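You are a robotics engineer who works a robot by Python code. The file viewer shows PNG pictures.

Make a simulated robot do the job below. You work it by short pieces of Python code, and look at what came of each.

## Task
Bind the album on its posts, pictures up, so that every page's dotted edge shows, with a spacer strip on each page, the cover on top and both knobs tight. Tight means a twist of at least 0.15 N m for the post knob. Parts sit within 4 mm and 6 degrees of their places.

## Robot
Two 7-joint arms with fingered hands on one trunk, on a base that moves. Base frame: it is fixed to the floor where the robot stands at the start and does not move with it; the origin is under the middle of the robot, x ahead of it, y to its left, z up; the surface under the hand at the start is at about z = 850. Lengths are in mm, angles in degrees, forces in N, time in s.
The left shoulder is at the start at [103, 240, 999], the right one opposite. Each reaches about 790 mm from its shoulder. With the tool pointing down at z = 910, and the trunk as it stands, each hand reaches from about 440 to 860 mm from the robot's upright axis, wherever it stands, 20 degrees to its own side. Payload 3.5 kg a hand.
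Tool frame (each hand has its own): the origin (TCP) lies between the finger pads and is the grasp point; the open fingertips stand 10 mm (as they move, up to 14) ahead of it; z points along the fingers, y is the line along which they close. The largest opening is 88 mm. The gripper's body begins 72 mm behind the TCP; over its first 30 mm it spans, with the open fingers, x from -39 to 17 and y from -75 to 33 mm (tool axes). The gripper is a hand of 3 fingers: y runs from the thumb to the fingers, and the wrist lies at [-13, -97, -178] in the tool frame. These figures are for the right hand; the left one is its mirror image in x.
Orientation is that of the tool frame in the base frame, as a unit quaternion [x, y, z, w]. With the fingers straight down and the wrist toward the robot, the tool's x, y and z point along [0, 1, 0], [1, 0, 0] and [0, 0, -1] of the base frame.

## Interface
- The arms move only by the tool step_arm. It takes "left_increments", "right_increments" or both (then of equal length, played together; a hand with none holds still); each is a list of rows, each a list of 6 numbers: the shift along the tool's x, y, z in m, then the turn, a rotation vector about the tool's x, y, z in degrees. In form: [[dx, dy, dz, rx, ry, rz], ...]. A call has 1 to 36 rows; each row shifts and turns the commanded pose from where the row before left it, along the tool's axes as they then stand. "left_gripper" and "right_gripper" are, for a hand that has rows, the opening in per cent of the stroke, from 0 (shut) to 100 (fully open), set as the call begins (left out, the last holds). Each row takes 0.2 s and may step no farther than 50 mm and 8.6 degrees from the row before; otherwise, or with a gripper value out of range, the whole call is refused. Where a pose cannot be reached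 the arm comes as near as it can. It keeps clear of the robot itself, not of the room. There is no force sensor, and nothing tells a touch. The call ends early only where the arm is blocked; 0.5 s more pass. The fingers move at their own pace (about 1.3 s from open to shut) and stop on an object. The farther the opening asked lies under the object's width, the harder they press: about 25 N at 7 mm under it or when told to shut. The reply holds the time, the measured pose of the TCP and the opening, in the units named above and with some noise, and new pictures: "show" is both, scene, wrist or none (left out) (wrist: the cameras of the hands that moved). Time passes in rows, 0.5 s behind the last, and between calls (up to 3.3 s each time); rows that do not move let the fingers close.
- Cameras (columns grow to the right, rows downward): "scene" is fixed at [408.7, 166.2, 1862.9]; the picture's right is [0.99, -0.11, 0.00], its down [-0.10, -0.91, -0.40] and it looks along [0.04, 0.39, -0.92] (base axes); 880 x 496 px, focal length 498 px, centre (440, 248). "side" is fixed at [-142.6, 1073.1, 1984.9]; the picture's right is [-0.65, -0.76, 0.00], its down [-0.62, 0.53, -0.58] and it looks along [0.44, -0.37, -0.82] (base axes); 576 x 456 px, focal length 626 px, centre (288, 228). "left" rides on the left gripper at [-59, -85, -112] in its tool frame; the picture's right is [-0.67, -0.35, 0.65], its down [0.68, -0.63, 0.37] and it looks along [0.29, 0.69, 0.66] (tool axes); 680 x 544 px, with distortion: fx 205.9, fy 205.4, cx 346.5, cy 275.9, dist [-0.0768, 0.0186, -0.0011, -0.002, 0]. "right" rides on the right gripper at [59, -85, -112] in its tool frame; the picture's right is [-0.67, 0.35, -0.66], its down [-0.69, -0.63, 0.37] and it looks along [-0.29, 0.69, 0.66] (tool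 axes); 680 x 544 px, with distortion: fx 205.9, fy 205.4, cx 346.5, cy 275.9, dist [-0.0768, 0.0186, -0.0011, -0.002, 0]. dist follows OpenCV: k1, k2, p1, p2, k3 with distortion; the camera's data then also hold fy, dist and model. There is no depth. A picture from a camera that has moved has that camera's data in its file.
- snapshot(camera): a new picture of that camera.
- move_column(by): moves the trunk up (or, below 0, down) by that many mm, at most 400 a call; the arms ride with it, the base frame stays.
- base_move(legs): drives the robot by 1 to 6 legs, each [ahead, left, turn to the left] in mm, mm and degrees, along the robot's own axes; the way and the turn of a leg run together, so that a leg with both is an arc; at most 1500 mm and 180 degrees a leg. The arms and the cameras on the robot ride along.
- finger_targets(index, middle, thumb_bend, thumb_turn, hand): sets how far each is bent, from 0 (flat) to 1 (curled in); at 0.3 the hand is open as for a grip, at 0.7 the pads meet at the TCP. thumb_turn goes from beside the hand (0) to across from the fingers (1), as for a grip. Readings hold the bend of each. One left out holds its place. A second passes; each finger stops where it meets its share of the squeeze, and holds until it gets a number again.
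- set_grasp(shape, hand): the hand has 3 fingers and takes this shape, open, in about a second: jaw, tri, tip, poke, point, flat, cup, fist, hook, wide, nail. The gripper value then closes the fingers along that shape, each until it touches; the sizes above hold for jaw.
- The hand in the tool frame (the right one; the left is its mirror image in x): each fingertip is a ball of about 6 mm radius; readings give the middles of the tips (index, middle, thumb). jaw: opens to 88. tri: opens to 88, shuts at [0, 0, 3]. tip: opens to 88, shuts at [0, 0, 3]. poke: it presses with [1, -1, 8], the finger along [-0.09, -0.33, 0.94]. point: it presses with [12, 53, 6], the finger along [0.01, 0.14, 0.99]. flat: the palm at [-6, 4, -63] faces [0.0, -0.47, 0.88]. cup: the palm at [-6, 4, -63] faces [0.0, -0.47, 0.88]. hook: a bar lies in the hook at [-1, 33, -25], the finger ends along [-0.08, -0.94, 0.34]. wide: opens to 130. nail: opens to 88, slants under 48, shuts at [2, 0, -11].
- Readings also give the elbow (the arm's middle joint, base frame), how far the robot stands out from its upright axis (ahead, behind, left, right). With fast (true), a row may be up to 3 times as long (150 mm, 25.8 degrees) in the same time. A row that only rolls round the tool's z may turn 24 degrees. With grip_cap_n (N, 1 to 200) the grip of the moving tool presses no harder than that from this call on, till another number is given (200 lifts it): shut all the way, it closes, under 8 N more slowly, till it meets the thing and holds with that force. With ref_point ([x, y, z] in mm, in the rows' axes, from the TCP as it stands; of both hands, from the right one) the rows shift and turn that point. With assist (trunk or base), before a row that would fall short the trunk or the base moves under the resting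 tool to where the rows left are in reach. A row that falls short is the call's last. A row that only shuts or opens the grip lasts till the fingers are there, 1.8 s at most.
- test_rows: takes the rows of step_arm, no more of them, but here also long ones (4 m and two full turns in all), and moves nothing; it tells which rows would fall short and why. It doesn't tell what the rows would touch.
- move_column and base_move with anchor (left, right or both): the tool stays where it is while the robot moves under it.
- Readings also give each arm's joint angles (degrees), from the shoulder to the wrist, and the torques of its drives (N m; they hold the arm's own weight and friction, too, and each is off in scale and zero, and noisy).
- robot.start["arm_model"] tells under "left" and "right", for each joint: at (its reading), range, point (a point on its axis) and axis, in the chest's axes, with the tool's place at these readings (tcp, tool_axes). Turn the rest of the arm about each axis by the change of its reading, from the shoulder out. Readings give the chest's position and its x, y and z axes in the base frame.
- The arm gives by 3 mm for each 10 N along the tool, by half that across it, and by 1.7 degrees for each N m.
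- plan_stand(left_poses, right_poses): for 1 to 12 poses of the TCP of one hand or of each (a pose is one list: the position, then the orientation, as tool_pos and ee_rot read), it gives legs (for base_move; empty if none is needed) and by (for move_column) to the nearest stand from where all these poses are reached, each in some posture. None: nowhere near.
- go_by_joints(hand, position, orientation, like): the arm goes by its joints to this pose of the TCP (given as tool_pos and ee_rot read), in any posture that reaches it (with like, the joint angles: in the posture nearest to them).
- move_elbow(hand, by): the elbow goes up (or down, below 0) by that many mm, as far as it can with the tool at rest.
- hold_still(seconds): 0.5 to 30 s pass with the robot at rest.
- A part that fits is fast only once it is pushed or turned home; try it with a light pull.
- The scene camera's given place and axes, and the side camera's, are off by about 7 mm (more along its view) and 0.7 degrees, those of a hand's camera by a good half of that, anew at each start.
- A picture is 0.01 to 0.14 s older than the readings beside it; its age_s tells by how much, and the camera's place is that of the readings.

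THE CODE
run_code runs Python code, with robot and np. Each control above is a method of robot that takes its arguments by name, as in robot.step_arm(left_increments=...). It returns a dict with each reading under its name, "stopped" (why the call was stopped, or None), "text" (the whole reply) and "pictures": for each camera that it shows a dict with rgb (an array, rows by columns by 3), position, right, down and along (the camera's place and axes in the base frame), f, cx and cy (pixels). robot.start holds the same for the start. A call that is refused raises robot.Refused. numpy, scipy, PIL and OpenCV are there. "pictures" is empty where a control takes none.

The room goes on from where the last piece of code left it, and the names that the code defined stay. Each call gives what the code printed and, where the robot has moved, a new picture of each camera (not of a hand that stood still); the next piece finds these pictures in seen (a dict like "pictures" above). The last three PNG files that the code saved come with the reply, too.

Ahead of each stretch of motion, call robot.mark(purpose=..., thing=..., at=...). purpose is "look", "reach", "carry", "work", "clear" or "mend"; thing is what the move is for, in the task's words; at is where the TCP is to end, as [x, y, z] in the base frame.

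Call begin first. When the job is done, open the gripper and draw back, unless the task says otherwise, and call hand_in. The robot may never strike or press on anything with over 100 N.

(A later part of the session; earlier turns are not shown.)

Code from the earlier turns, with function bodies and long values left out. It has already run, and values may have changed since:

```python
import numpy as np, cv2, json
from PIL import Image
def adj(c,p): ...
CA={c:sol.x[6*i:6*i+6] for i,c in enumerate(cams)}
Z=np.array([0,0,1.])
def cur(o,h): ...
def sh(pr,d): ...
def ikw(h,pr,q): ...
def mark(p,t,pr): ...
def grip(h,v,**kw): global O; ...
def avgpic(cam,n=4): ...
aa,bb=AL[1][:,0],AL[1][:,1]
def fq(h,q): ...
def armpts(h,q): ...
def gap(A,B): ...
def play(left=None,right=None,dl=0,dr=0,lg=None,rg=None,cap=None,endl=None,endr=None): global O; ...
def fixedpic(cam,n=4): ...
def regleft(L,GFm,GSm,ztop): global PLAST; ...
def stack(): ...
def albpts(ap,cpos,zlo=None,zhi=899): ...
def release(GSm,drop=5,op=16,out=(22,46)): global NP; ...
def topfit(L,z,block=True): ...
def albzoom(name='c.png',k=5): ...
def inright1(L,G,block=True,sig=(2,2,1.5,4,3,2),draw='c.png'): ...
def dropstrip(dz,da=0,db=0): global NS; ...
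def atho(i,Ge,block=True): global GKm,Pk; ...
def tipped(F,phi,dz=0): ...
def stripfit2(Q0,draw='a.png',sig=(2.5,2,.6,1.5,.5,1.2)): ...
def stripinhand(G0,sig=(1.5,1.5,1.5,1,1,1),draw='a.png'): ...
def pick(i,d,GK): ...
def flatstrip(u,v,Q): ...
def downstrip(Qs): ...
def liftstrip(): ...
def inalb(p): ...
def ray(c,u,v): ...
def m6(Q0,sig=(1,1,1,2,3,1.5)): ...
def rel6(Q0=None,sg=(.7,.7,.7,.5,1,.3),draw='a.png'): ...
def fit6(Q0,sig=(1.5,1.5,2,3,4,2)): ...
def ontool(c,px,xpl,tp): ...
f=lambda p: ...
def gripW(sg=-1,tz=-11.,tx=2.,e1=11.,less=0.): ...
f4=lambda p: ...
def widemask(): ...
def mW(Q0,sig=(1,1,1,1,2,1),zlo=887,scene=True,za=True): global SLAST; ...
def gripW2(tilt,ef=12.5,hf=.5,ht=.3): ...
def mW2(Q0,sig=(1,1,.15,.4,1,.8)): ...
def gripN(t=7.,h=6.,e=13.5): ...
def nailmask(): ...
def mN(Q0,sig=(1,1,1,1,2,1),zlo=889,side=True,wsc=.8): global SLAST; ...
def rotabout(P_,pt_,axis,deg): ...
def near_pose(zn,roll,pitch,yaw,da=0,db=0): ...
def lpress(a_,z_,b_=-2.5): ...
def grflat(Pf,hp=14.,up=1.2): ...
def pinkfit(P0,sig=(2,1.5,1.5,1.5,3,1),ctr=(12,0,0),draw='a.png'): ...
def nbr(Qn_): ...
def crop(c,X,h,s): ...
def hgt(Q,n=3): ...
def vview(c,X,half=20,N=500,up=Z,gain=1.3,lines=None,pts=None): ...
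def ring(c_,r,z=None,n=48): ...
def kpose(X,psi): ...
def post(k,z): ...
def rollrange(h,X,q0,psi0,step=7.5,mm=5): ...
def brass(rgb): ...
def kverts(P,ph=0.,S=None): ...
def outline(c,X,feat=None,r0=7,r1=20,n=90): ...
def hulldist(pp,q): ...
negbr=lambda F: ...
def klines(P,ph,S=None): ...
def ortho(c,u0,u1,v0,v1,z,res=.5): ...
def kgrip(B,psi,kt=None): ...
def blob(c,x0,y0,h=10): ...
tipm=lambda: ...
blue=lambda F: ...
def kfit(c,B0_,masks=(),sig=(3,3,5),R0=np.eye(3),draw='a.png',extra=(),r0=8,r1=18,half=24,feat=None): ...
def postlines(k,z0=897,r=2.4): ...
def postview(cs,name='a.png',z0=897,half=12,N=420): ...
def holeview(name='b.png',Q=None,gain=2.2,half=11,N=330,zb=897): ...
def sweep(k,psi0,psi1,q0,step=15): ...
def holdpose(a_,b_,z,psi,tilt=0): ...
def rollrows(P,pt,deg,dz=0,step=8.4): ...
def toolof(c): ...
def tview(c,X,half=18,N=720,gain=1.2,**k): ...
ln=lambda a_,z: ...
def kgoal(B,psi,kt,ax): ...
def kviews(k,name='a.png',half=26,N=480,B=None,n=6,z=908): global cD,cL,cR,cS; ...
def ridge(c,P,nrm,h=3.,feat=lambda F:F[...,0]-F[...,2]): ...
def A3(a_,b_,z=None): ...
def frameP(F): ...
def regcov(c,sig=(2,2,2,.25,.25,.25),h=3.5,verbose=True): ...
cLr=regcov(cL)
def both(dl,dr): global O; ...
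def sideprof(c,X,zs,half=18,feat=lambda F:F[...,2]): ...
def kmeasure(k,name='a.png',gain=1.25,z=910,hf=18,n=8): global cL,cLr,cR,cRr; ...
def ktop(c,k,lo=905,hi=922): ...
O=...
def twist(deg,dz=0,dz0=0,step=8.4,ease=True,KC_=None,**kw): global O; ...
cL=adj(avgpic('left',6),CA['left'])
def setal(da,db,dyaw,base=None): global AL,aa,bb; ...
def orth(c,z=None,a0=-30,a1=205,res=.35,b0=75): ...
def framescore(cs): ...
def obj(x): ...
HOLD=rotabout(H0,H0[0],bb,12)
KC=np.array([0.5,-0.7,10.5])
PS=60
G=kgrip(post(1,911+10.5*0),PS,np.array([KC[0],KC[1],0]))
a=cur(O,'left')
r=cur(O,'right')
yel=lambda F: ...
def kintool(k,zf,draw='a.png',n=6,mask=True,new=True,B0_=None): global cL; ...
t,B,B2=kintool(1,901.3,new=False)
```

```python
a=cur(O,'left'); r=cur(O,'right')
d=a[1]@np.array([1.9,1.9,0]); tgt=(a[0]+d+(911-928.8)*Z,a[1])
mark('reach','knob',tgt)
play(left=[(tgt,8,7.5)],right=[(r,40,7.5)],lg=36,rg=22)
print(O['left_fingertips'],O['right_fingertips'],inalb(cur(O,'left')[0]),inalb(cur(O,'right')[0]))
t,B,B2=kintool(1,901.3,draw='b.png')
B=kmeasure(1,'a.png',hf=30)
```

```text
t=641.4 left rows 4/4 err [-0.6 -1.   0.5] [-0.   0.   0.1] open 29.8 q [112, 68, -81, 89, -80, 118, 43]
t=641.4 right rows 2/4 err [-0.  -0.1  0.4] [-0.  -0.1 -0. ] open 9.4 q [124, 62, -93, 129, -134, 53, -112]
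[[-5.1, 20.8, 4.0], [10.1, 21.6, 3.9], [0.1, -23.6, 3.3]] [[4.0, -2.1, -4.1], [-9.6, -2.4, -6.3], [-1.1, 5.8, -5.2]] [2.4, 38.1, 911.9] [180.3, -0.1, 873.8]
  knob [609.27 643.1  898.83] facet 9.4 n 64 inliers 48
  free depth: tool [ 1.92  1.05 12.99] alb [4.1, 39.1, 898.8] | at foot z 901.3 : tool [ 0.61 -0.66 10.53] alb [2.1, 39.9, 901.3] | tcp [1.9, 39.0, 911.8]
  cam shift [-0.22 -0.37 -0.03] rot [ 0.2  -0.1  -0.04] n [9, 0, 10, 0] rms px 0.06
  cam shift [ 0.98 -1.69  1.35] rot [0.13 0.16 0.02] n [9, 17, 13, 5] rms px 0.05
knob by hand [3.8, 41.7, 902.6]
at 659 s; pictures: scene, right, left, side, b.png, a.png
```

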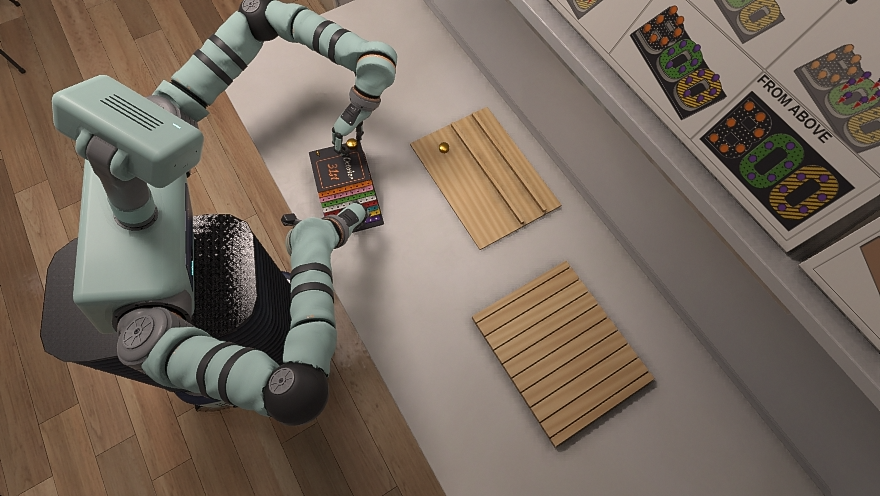

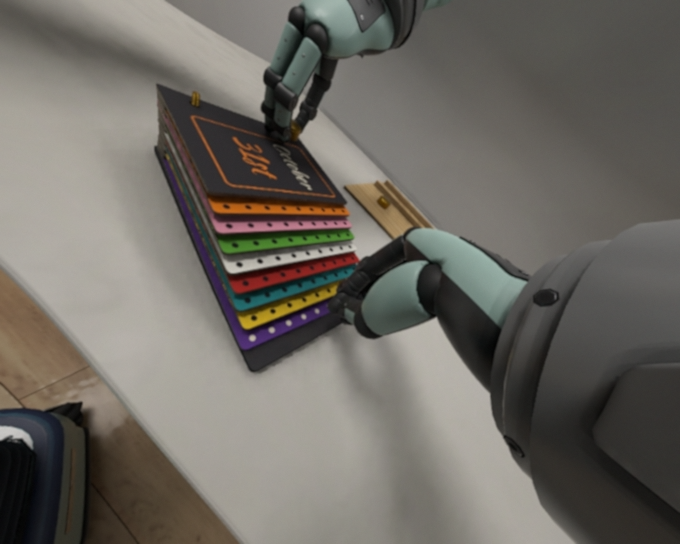

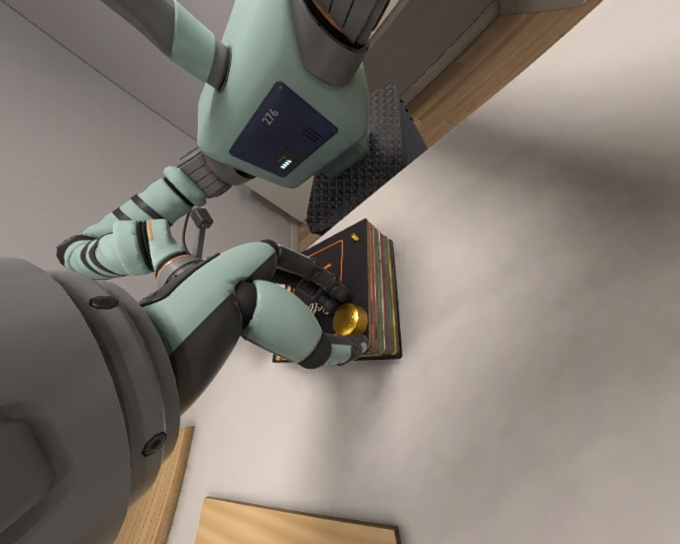

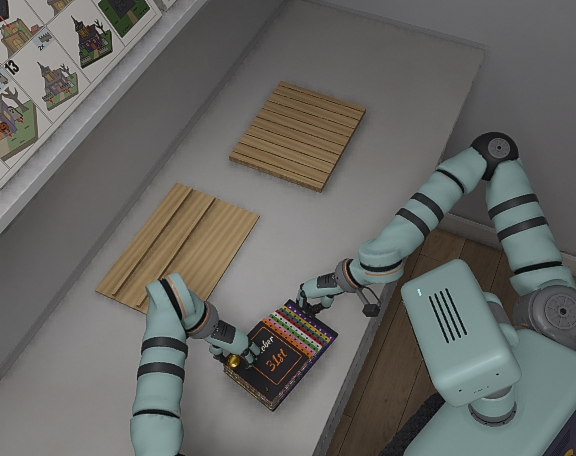

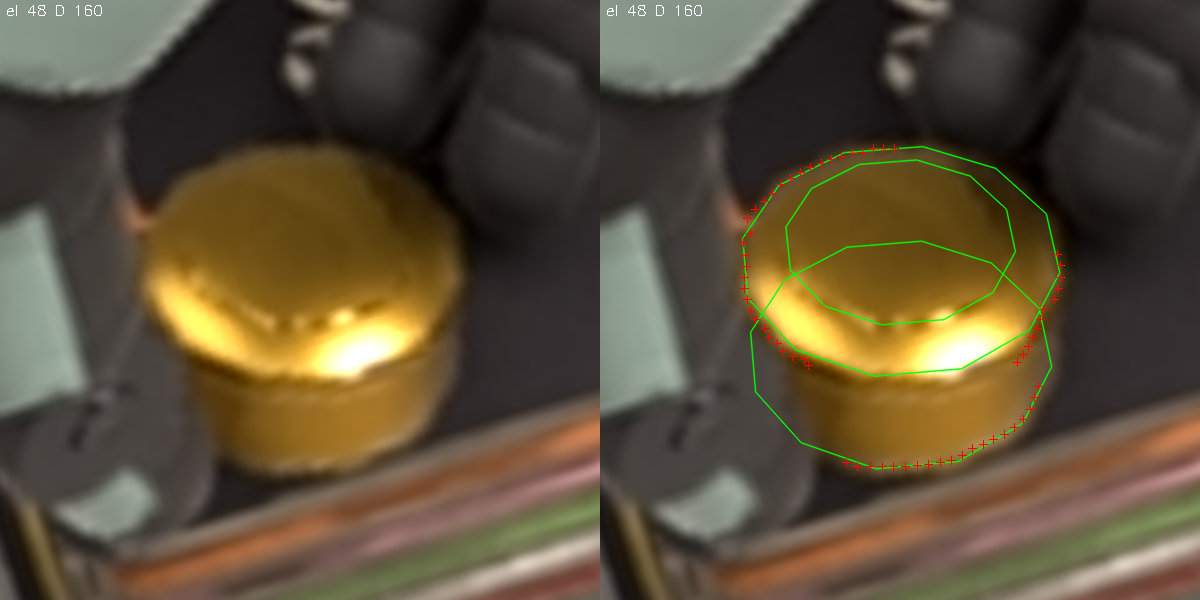

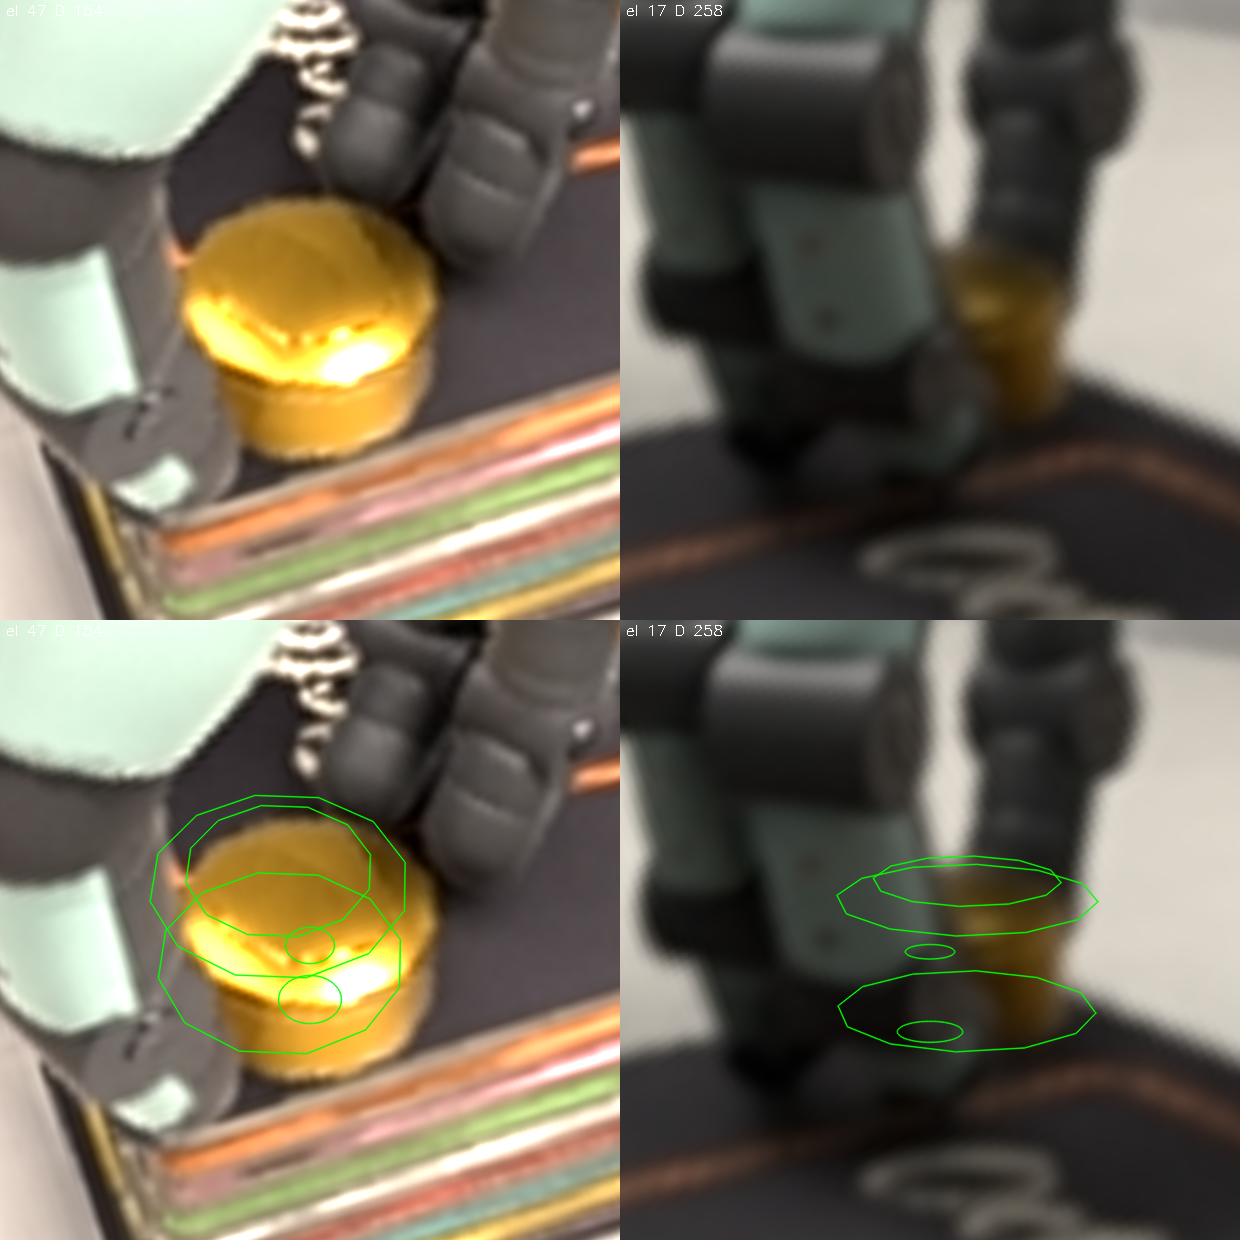

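```python
s=robot.snapshot(camera='right'); print(s['text'][:600])
c=adj(s['pictures']['right'],CA['right']); r=cur(O,'right')
cS=fixedpic('scene',2); cD=fixedpic('side',2)
Image.fromarray(np.hstack([vview(c,r[0]+10*Z,45,640,gain=2.6),vview(cS,r[0]+10*Z,70,640,gain=1.8),vview(cD,r[0]+10*Z,70,640,gain=2.2)])).save('a.png')
print(O['right_bend'])
```

```text
taken
[0.75, 0.76, 0.79, 1.0]
at 664 s; pictures: a.png
```

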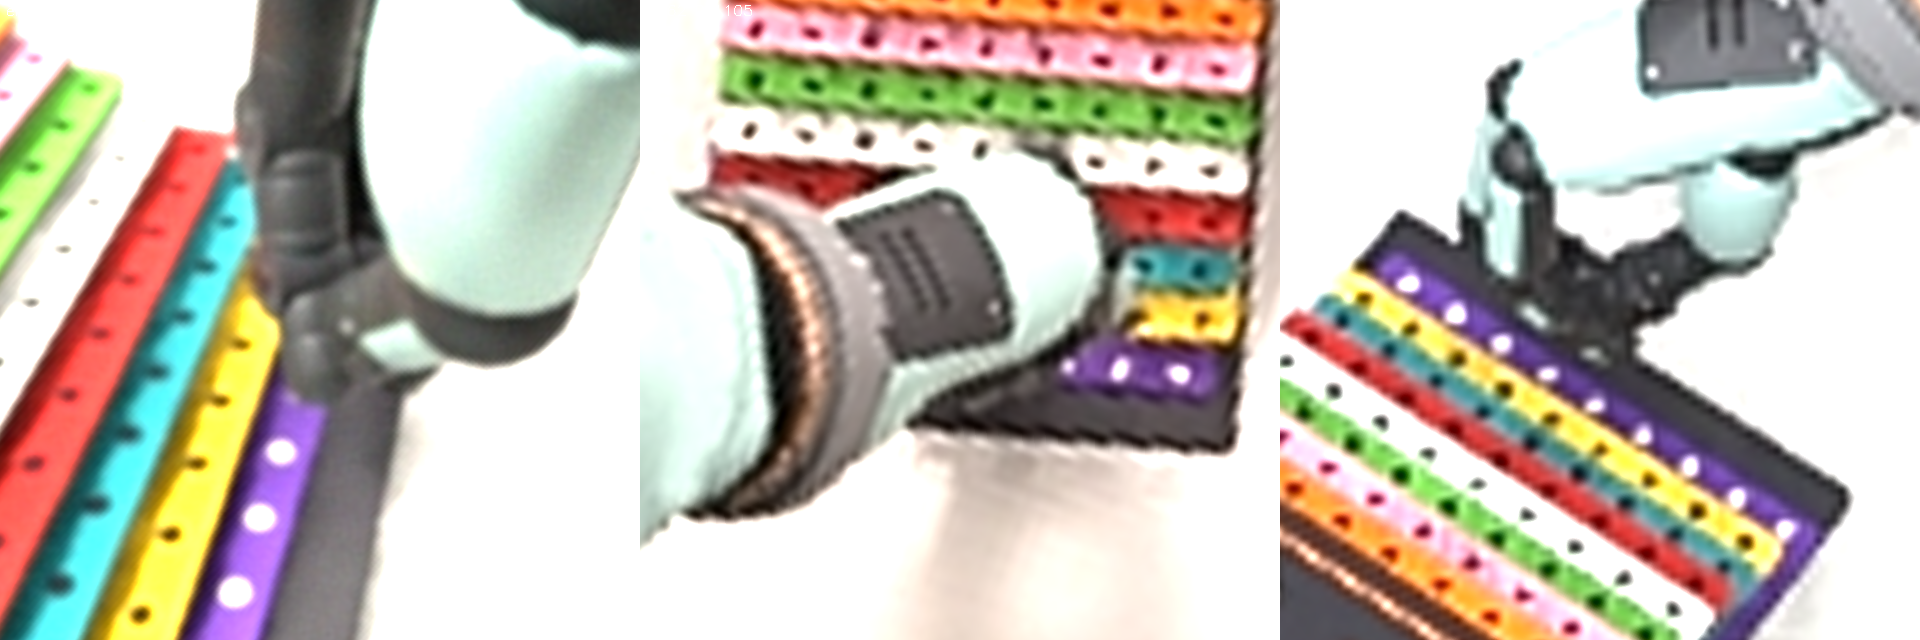

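```python
r=cur(O,'right'); tg=sh(r,22*Z+8*aa)
mark('mend','album',tg)
play(right=[(tg,8,7.5)],rg=55,cap=40)
print(O['right_fingertips'],O['right_bend'],O['left_fingertips'])
```

```text
t=666.1 right rows 5/5 err [ 0.4 -1.9  1.4] [0. 0. 0.] open 15.3 q [126, 64, -92, 129, -128, 53, -116]
[[3.7, -2.5, -4.7], [-9.4, -1.2, -7.3], [-0.5, 6.1, -6.1]] [0.75, 0.75, 0.81, 1.0] [[-5.1, 20.8, 4.0], [10.1, 21.6, 3.9], [-0.3, -23.7, 1.7]]
at 667 s; pictures: scene, right, side
```

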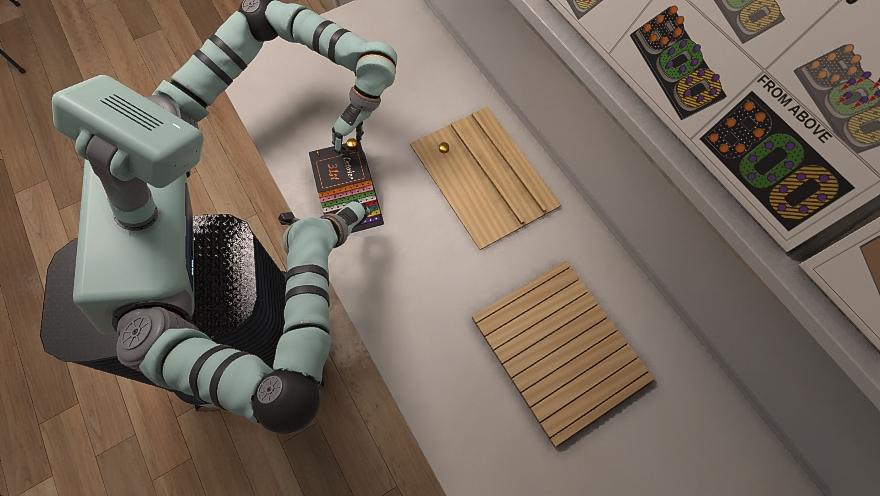

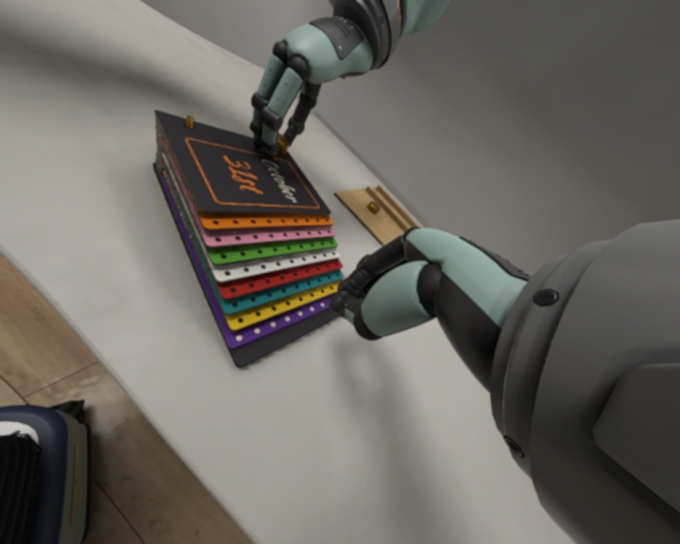

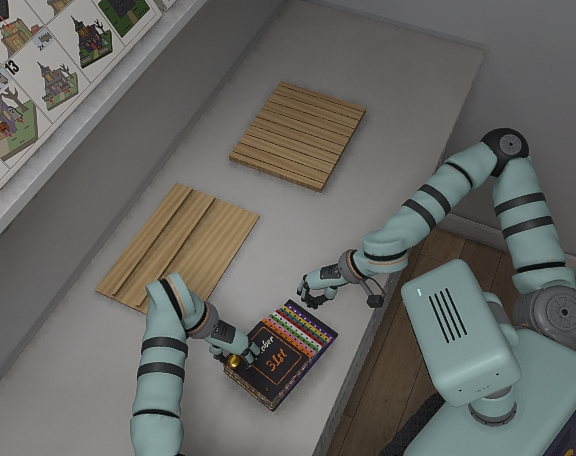

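```python
O=robot.finger_targets(thumb_bend=0.95,hand='right'); print(O['t'],O['right_fingertips'],O['right_bend'])
O=robot.finger_targets(index=0.5,middle=0.5,hand='right'); print(O['t'],O['right_fingertips'],O['right_bend'])
```

```text
669.6 [[5.5, 2.5, -4.2], [-8.6, 6.8, -8.3], [-0.3, 13.2, -6.8]] [0.74, 0.73, 0.84, 1.0]
670.9 [[4.5, 5.4, -4.7], [-9.2, 10.0, -8.6], [-0.1, 16.3, -7.7]] [0.74, 0.73, 0.87, 1.0]
at 671 s; pictures: scene, right, side
```

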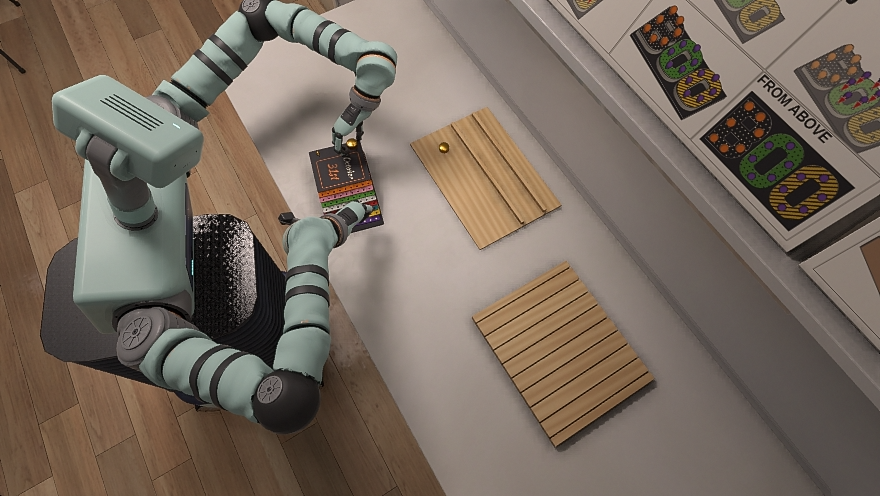

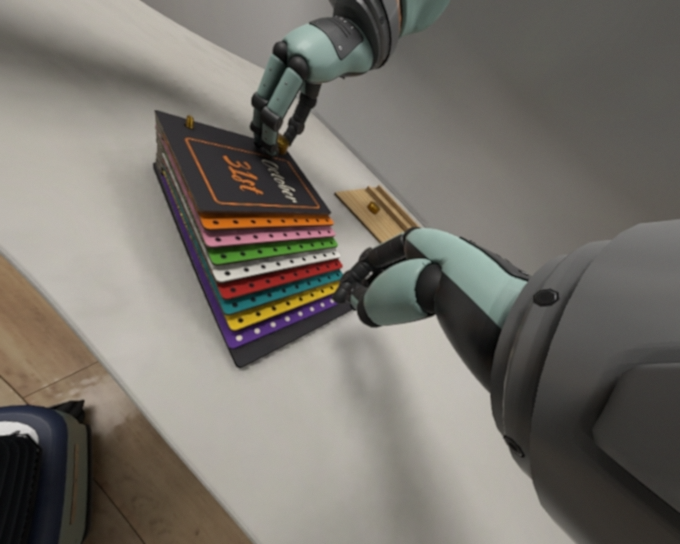

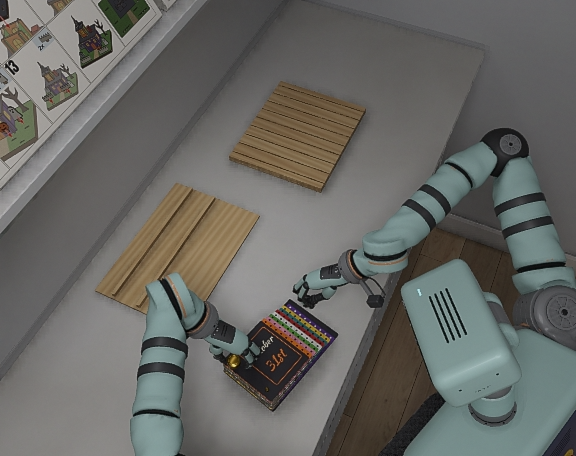

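```python
O=robot.finger_targets(index=0.82,middle=0.82,thumb_turn=0.6,hand='right'); print(O['t'],O['right_fingertips'],O['right_bend'])
c=adj(robot.snapshot(camera='right')['pictures']['right'],CA['right']); r=cur(O,'right')
Image.fromarray(vview(c,r[0]+10*Z,45,800,gain=2.0)).save('a.png')
```

```text
671.8 [[5.2, -2.2, -8.8], [-8.3, -5.1, -13.5], [0.3, 14.2, -7.5]] [0.77, 0.79, 0.81, 1.0]
at 672 s; pictures: scene, side, a.png
```

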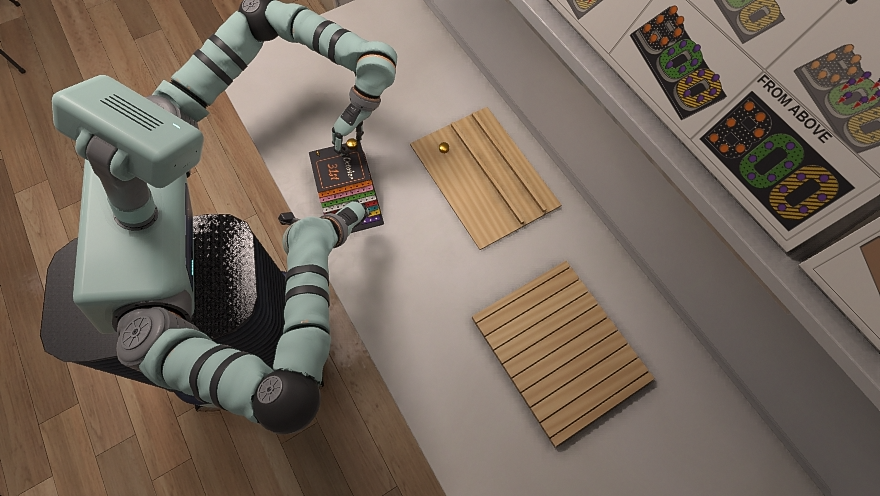

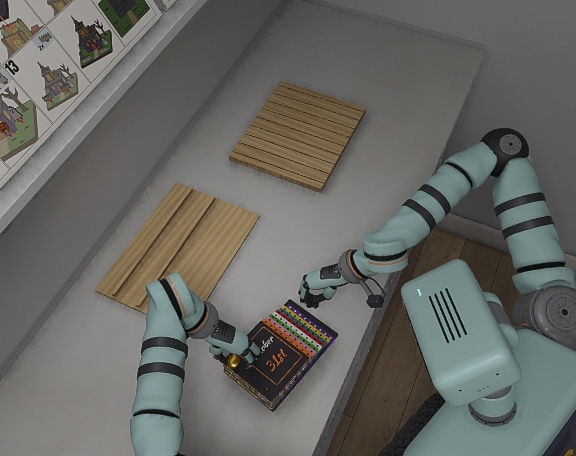

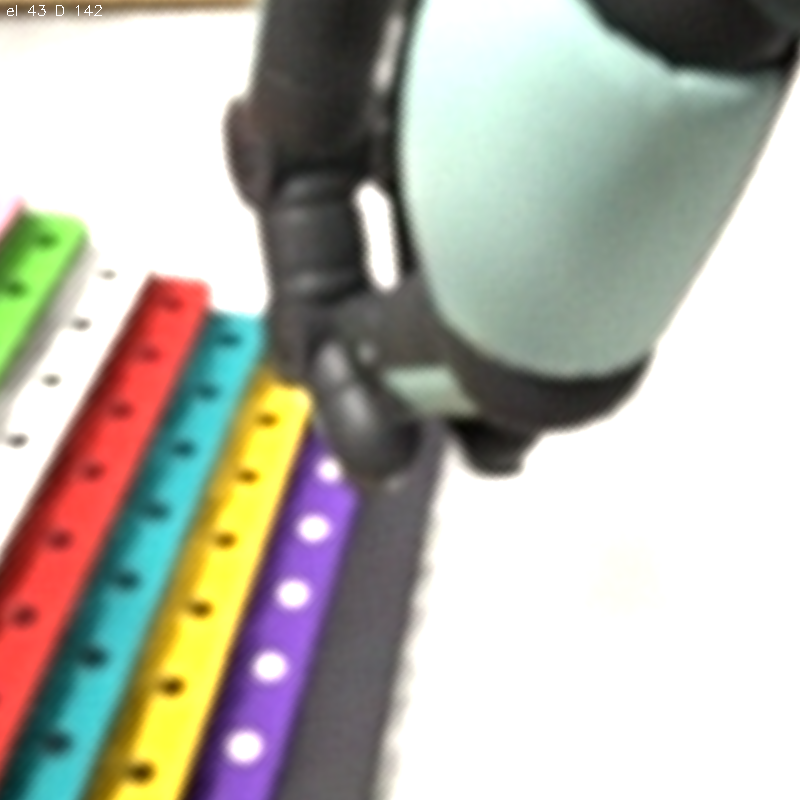

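```python
O=robot.finger_targets(index=0.88,middle=0.88,thumb_bend=0.45,thumb_turn=1.0,hand='right'); print(O['t'],O['right_fingertips'],O['right_bend'])
```

```text
673.0 [[4.7, -6.4, -12.6], [-8.5, -10.5, -13.3], [0.0, 6.8, -4.9]] [0.79, 0.8, 0.83, 1.0]
at 673 s; pictures: scene, side
```

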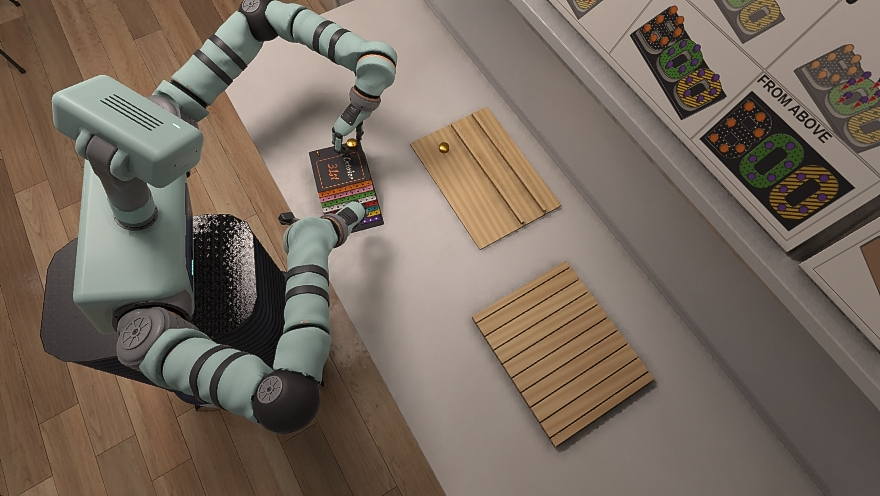

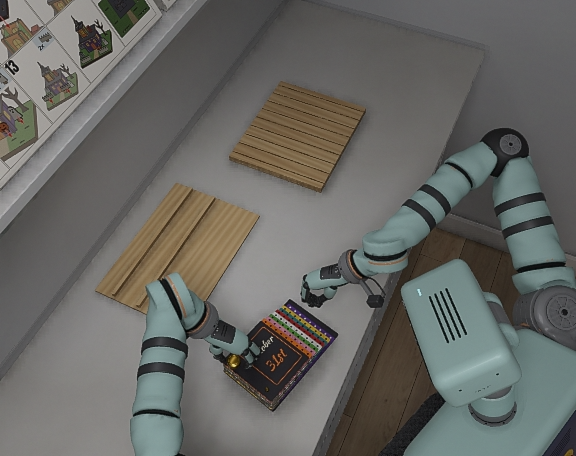

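```python
O=robot.finger_targets(index=1.0,middle=1.0,thumb_bend=0.15,hand='right'); print(O['t'],O['right_fingertips'],O['right_bend']); print(O['text'][:200])
c=adj(robot.snapshot(camera='right')['pictures']['right'],CA['right']); r=cur(O,'right')
Image.fromarray(vview(c,r[0]+10*Z,45,800,gain=2.0)).save('a.png')
```

```text
674.3 [[3.7, -9.5, -11.2], [-8.4, -12.0, -13.2], [-1.2, 4.4, -2.8]] [0.8, 0.8, 0.75, 1.0]
t: 674.3
left_tool_pos: [279.3, 841.9, 912.0]
left_ee_rot: [0.908, -0.419, 0.0, -0.002]
left_opening: 30.2
left_shape: jaw
left_bend: [0.56, 0.56, 0.56, 1.0]
left_fingertips: [[-5.1, 20.8, 4.0], [10.1
at 674 s; pictures: scene, side, a.png
```

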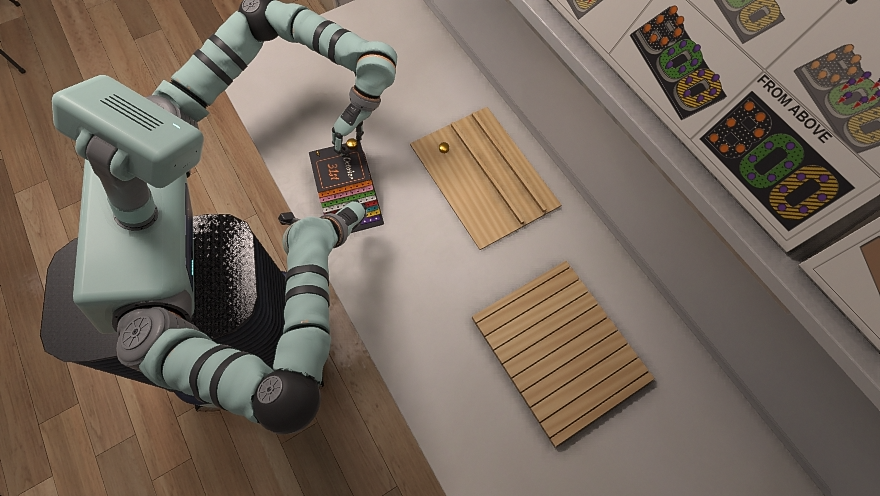

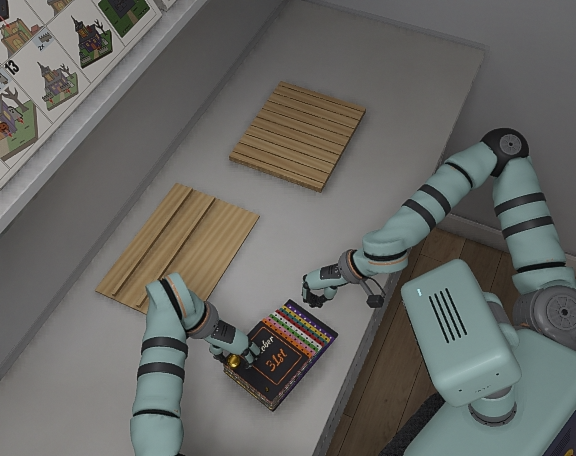

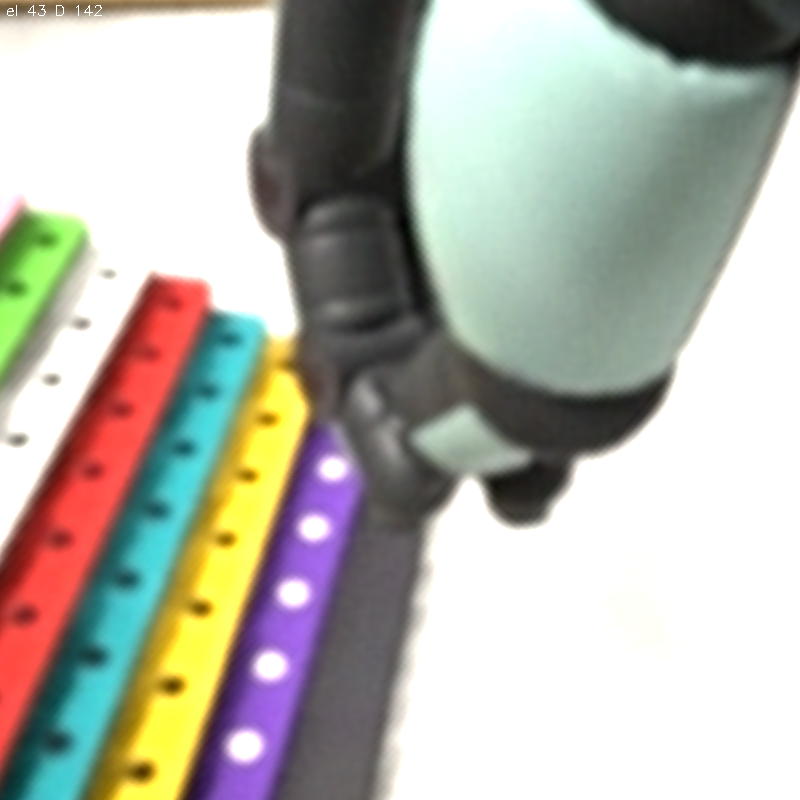

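```python
O=robot.finger_targets(index=0.79,middle=0.79,thumb_bend=0.0,thumb_turn=0.8,hand='right'); print(O['t'],O['right_fingertips'],O['right_bend'])
O=robot.hold_still(seconds=1.0); print(O['t'],O['right_fingertips'],O['right_bend'])
```

```text
675.2 [[4.3, -9.3, -9.2], [-9.2, -9.3, -12.0], [-0.3, 4.2, -2.2]] [0.79, 0.79, 0.74, 1.0]
676.2 [[4.3, -9.3, -9.2], [-9.2, -9.3, -12.0], [-0.3, 4.2, -2.2]] [0.79, 0.79, 0.74, 1.0]
at 676 s; pictures: scene, side
```

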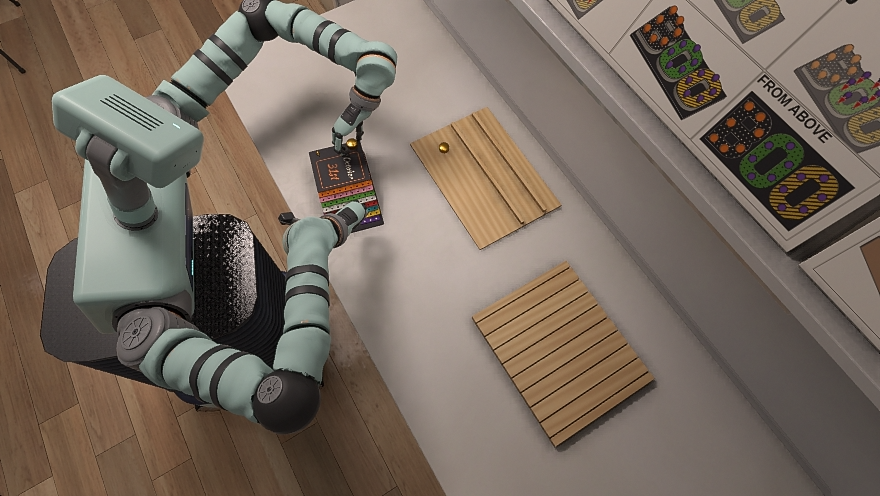

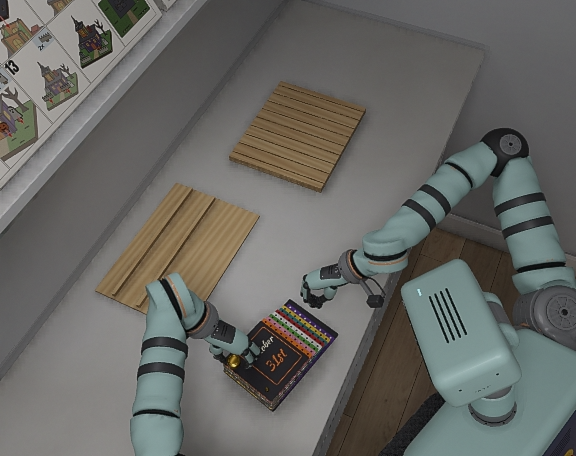

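```python
O=robot.set_grasp(shape='flat',hand='right'); print(O['t'],O['stopped'],O['right_fingertips'],O['right_bend'],O['right_shape'])
```

```text
677.1 None [[12.2, 16.1, -11.1], [-8.3, 83.0, -9.8], [7.9, 26.4, -9.8]] [0.71, 0.05, 0.33, 0.81] flat
at 677 s; pictures: scene, right, side
```

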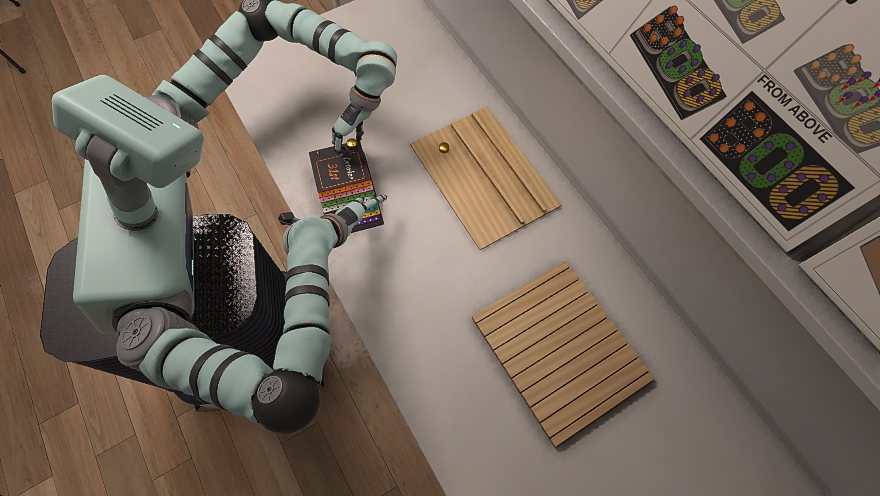

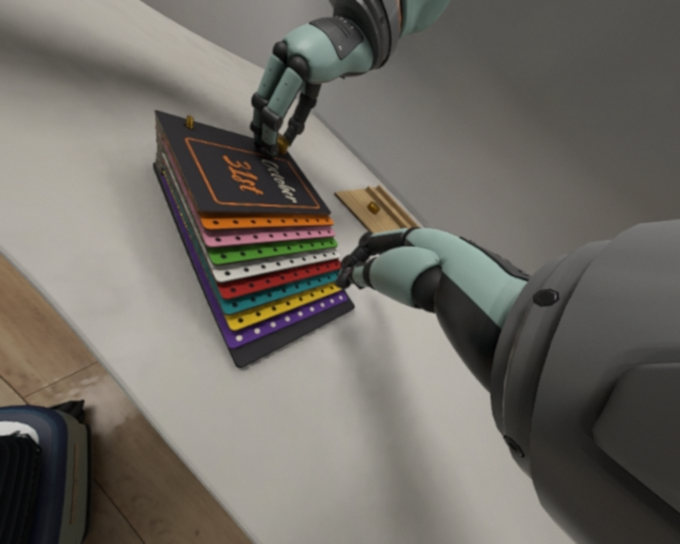

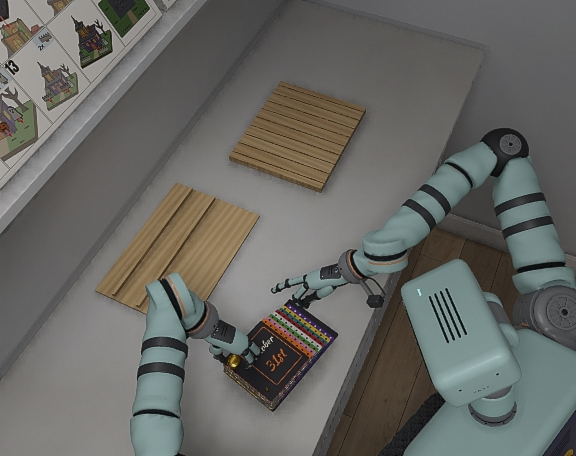

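```python
O=robot.set_grasp(shape='jaw',hand='right'); print(O['t'],O['stopped'],O['right_fingertips'],O['right_bend'],O['right_shape'],O['right_opening'])
c=adj(robot.snapshot(camera='right')['pictures']['right'],CA['right']); r=cur(O,'right')
Image.fromarray(vview(c,r[0]+10*Z,60,800,gain=2.0)).save('a.png')
```

```text
678.0 None [[7.5, 43.0, 4.9], [-9.5, 52.5, 2.3], [4.1, -33.3, 5.6]] [0.36, 0.29, 0.34, 0.95] jaw 81.1
at 678 s; pictures: scene, side, a.png
```

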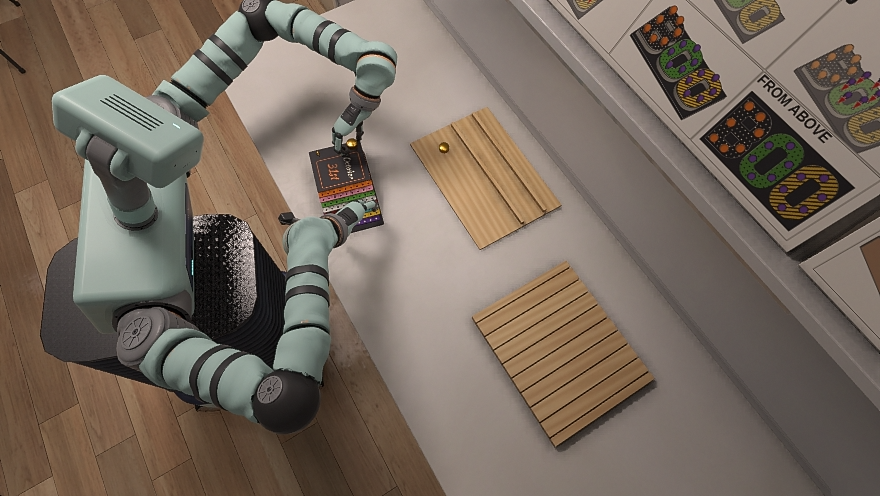

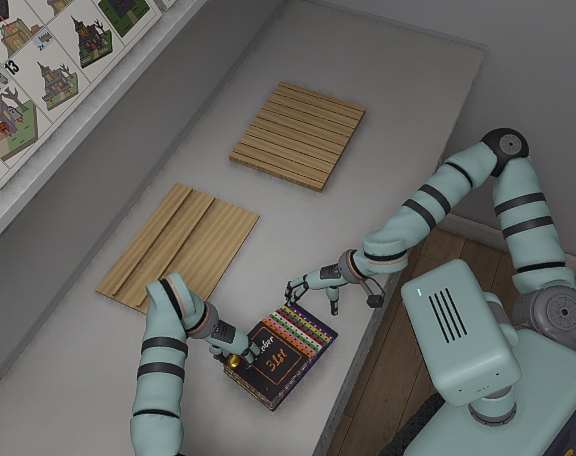

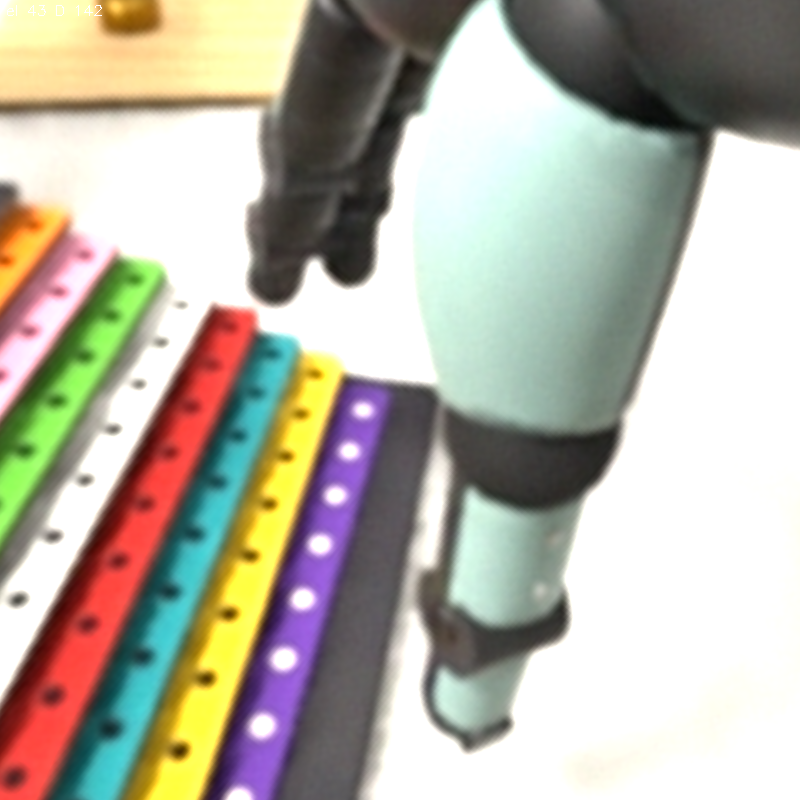

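```python
qr=np.array(O['right_joint angles']); ql=np.array(O['left_joint angles'])
sw={}
for k in(1,0):
    q=ql.copy(); sw[k]=[]
    for psi in range(60,290 if k else 216,6):
        q,e=ikw('left',kpose(post(k,911),psi),q); sw[k].append(armpts('left',q))
for psi in(-120,-110,-100,-90,-80):
  for tl in (12,20):
    H0=holdpose(180,0,864,psi); H=rotabout(H0,H0[0],bb,tl); q,e=ikw('right',H,qr); Bp=armpts('right',q)
    tips=[inalb(H[0]+H[1]@np.array(t)) for t in([5,21,3.5],[-9.5,21.5,3.5],[0,-23,2.5])]
    print(psi,tl,fq('right',q),round(e,1),'gap',[round(min(gap(A,Bp) for A in sw[k])) for k in(1,0)],tips)
```

```text
-120 12 [122, 60, -94, 128, -136, 53, -111] m16 0.0 gap [78, 77] [[164.8, 15.7, 863.7], [176.8, 23.4, 861.1], [190.7, -19.9, 859.2]]
-120 20 [115, 64, -92, 130, -141, 46, -105] m14 0.1 gap [87, 87] [[164.9, 15.7, 865.8], [176.4, 23.4, 861.6], [190.0, -19.9, 857.7]]
-110 12 [123, 58, -95, 129, -140, 62, -102] m15 0.1 gap [78, 61] [[167.7, 18.0, 863.0], [180.8, 23.5, 860.2], [187.2, -21.6, 859.9]]
-110 20 [118, 62, -92, 131, -144, 55, -96] m13 0.1 gap [87, 74] [[167.6, 18.0, 864.8], [180.3, 23.5, 860.2], [186.5, -21.6, 859.0]]
-100 12 [125, 55, -95, 129, -141, 70, -95] m15 0.0 gap [64, 45] [[170.9, 19.8, 862.4], [184.8, 22.8, 859.4], [183.4, -22.7, 860.7]]
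-100 20 [120, 59, -93, 131, -145, 64, -89] m13 0.0 gap [77, 56] [[170.7, 19.8, 863.6], [184.1, 22.8, 858.8], [182.9, -22.7, 860.3]]
-90 12 [127, 52, -95, 128, -140, 78, -89] m16 0.0 gap [47, 29] [[174.4, 21.0, 861.6], [188.6, 21.5, 858.6], [179.5, -23.0, 861.6]]
-90 20 [122, 56, -93, 130, -144, 72, -83] m14 0.0 gap [59, 39] [[174.1, 21.0, 862.4], [187.7, 21.5, 857.5], [179.1, -23.0, 861.7]]
-80 12 [128, 48, -95, 126, -139, 86, -83] m18 0.2 gap [30, 12] [[178.0, 21.5, 860.8], [192.1, 19.5, 857.9], [175.6, -22.7, 862.4]]
-80 20 [124, 53, -92, 129, -142, 80, -78] m15 0.1 gap [41, 21] [[177.6, 21.5, 861.1], [191.1, 19.5, 856.2], [175.4, -22.7, 863.0]]
at 678 s; pictures: none, as the robot has not moved
```

```python
H0=holdpose(182.3,0,864,-110); HOLD=rotabout(H0,H0[0],bb,16)
print([inalb(HOLD[0]+HOLD[1]@np.array(t)) for t in([5,15,3.5],[-9.5,15.5,3.5],[0,-17,2.5])])
mark('reach','album',HOLD)
play(right=[(sh(HOLD,12*Z),6,3),(sh(HOLD,-3*Z),5,3)],rg=22,cap=20)
print(inalb(cur(O,'right')[0]),O['right_fingertips'],O['right_joint torques'])
mark('reach','knob',cur(O,'left'))
grip('left',16,grip_cap_n=18)
print(O['left_joint torques'],inalb(cur(O,'left')[0]))
```

```text
[[171.9, 12.4, 863.3], [184.8, 17.8, 859.6], [187.2, -16.0, 860.0]]
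t=680.2 right rows 8/8 err [-0.9  0.8  3.1] [-0.2  0.2 -0. ] open 18.6 q [120, 61, -92, 131, -142, 60, -100]
[181.8, -1.1, 864.1] [[4.1, 12.8, 2.3], [-9.1, 13.3, 2.1], [0.4, -10.6, 1.0]] [10.62, 2.32, 0.08, 0.7, 0.85, 0.37, -0.05]
t=682.0 None [608.7  645.42 910.4 ] open 18.1 [[-5.6, 12.4, 3.6], [9.4, 10.5, 2.0], [-0.2, -13.7, 1.2]] [0.66, 0.68, 0.6, 1.0]
[13.51, 3.45, 7.37, -0.38, 0.83, 0.37, 0.12] [2.0, 37.9, 910.4]
at 682 s; pictures: scene, right, left, side
```

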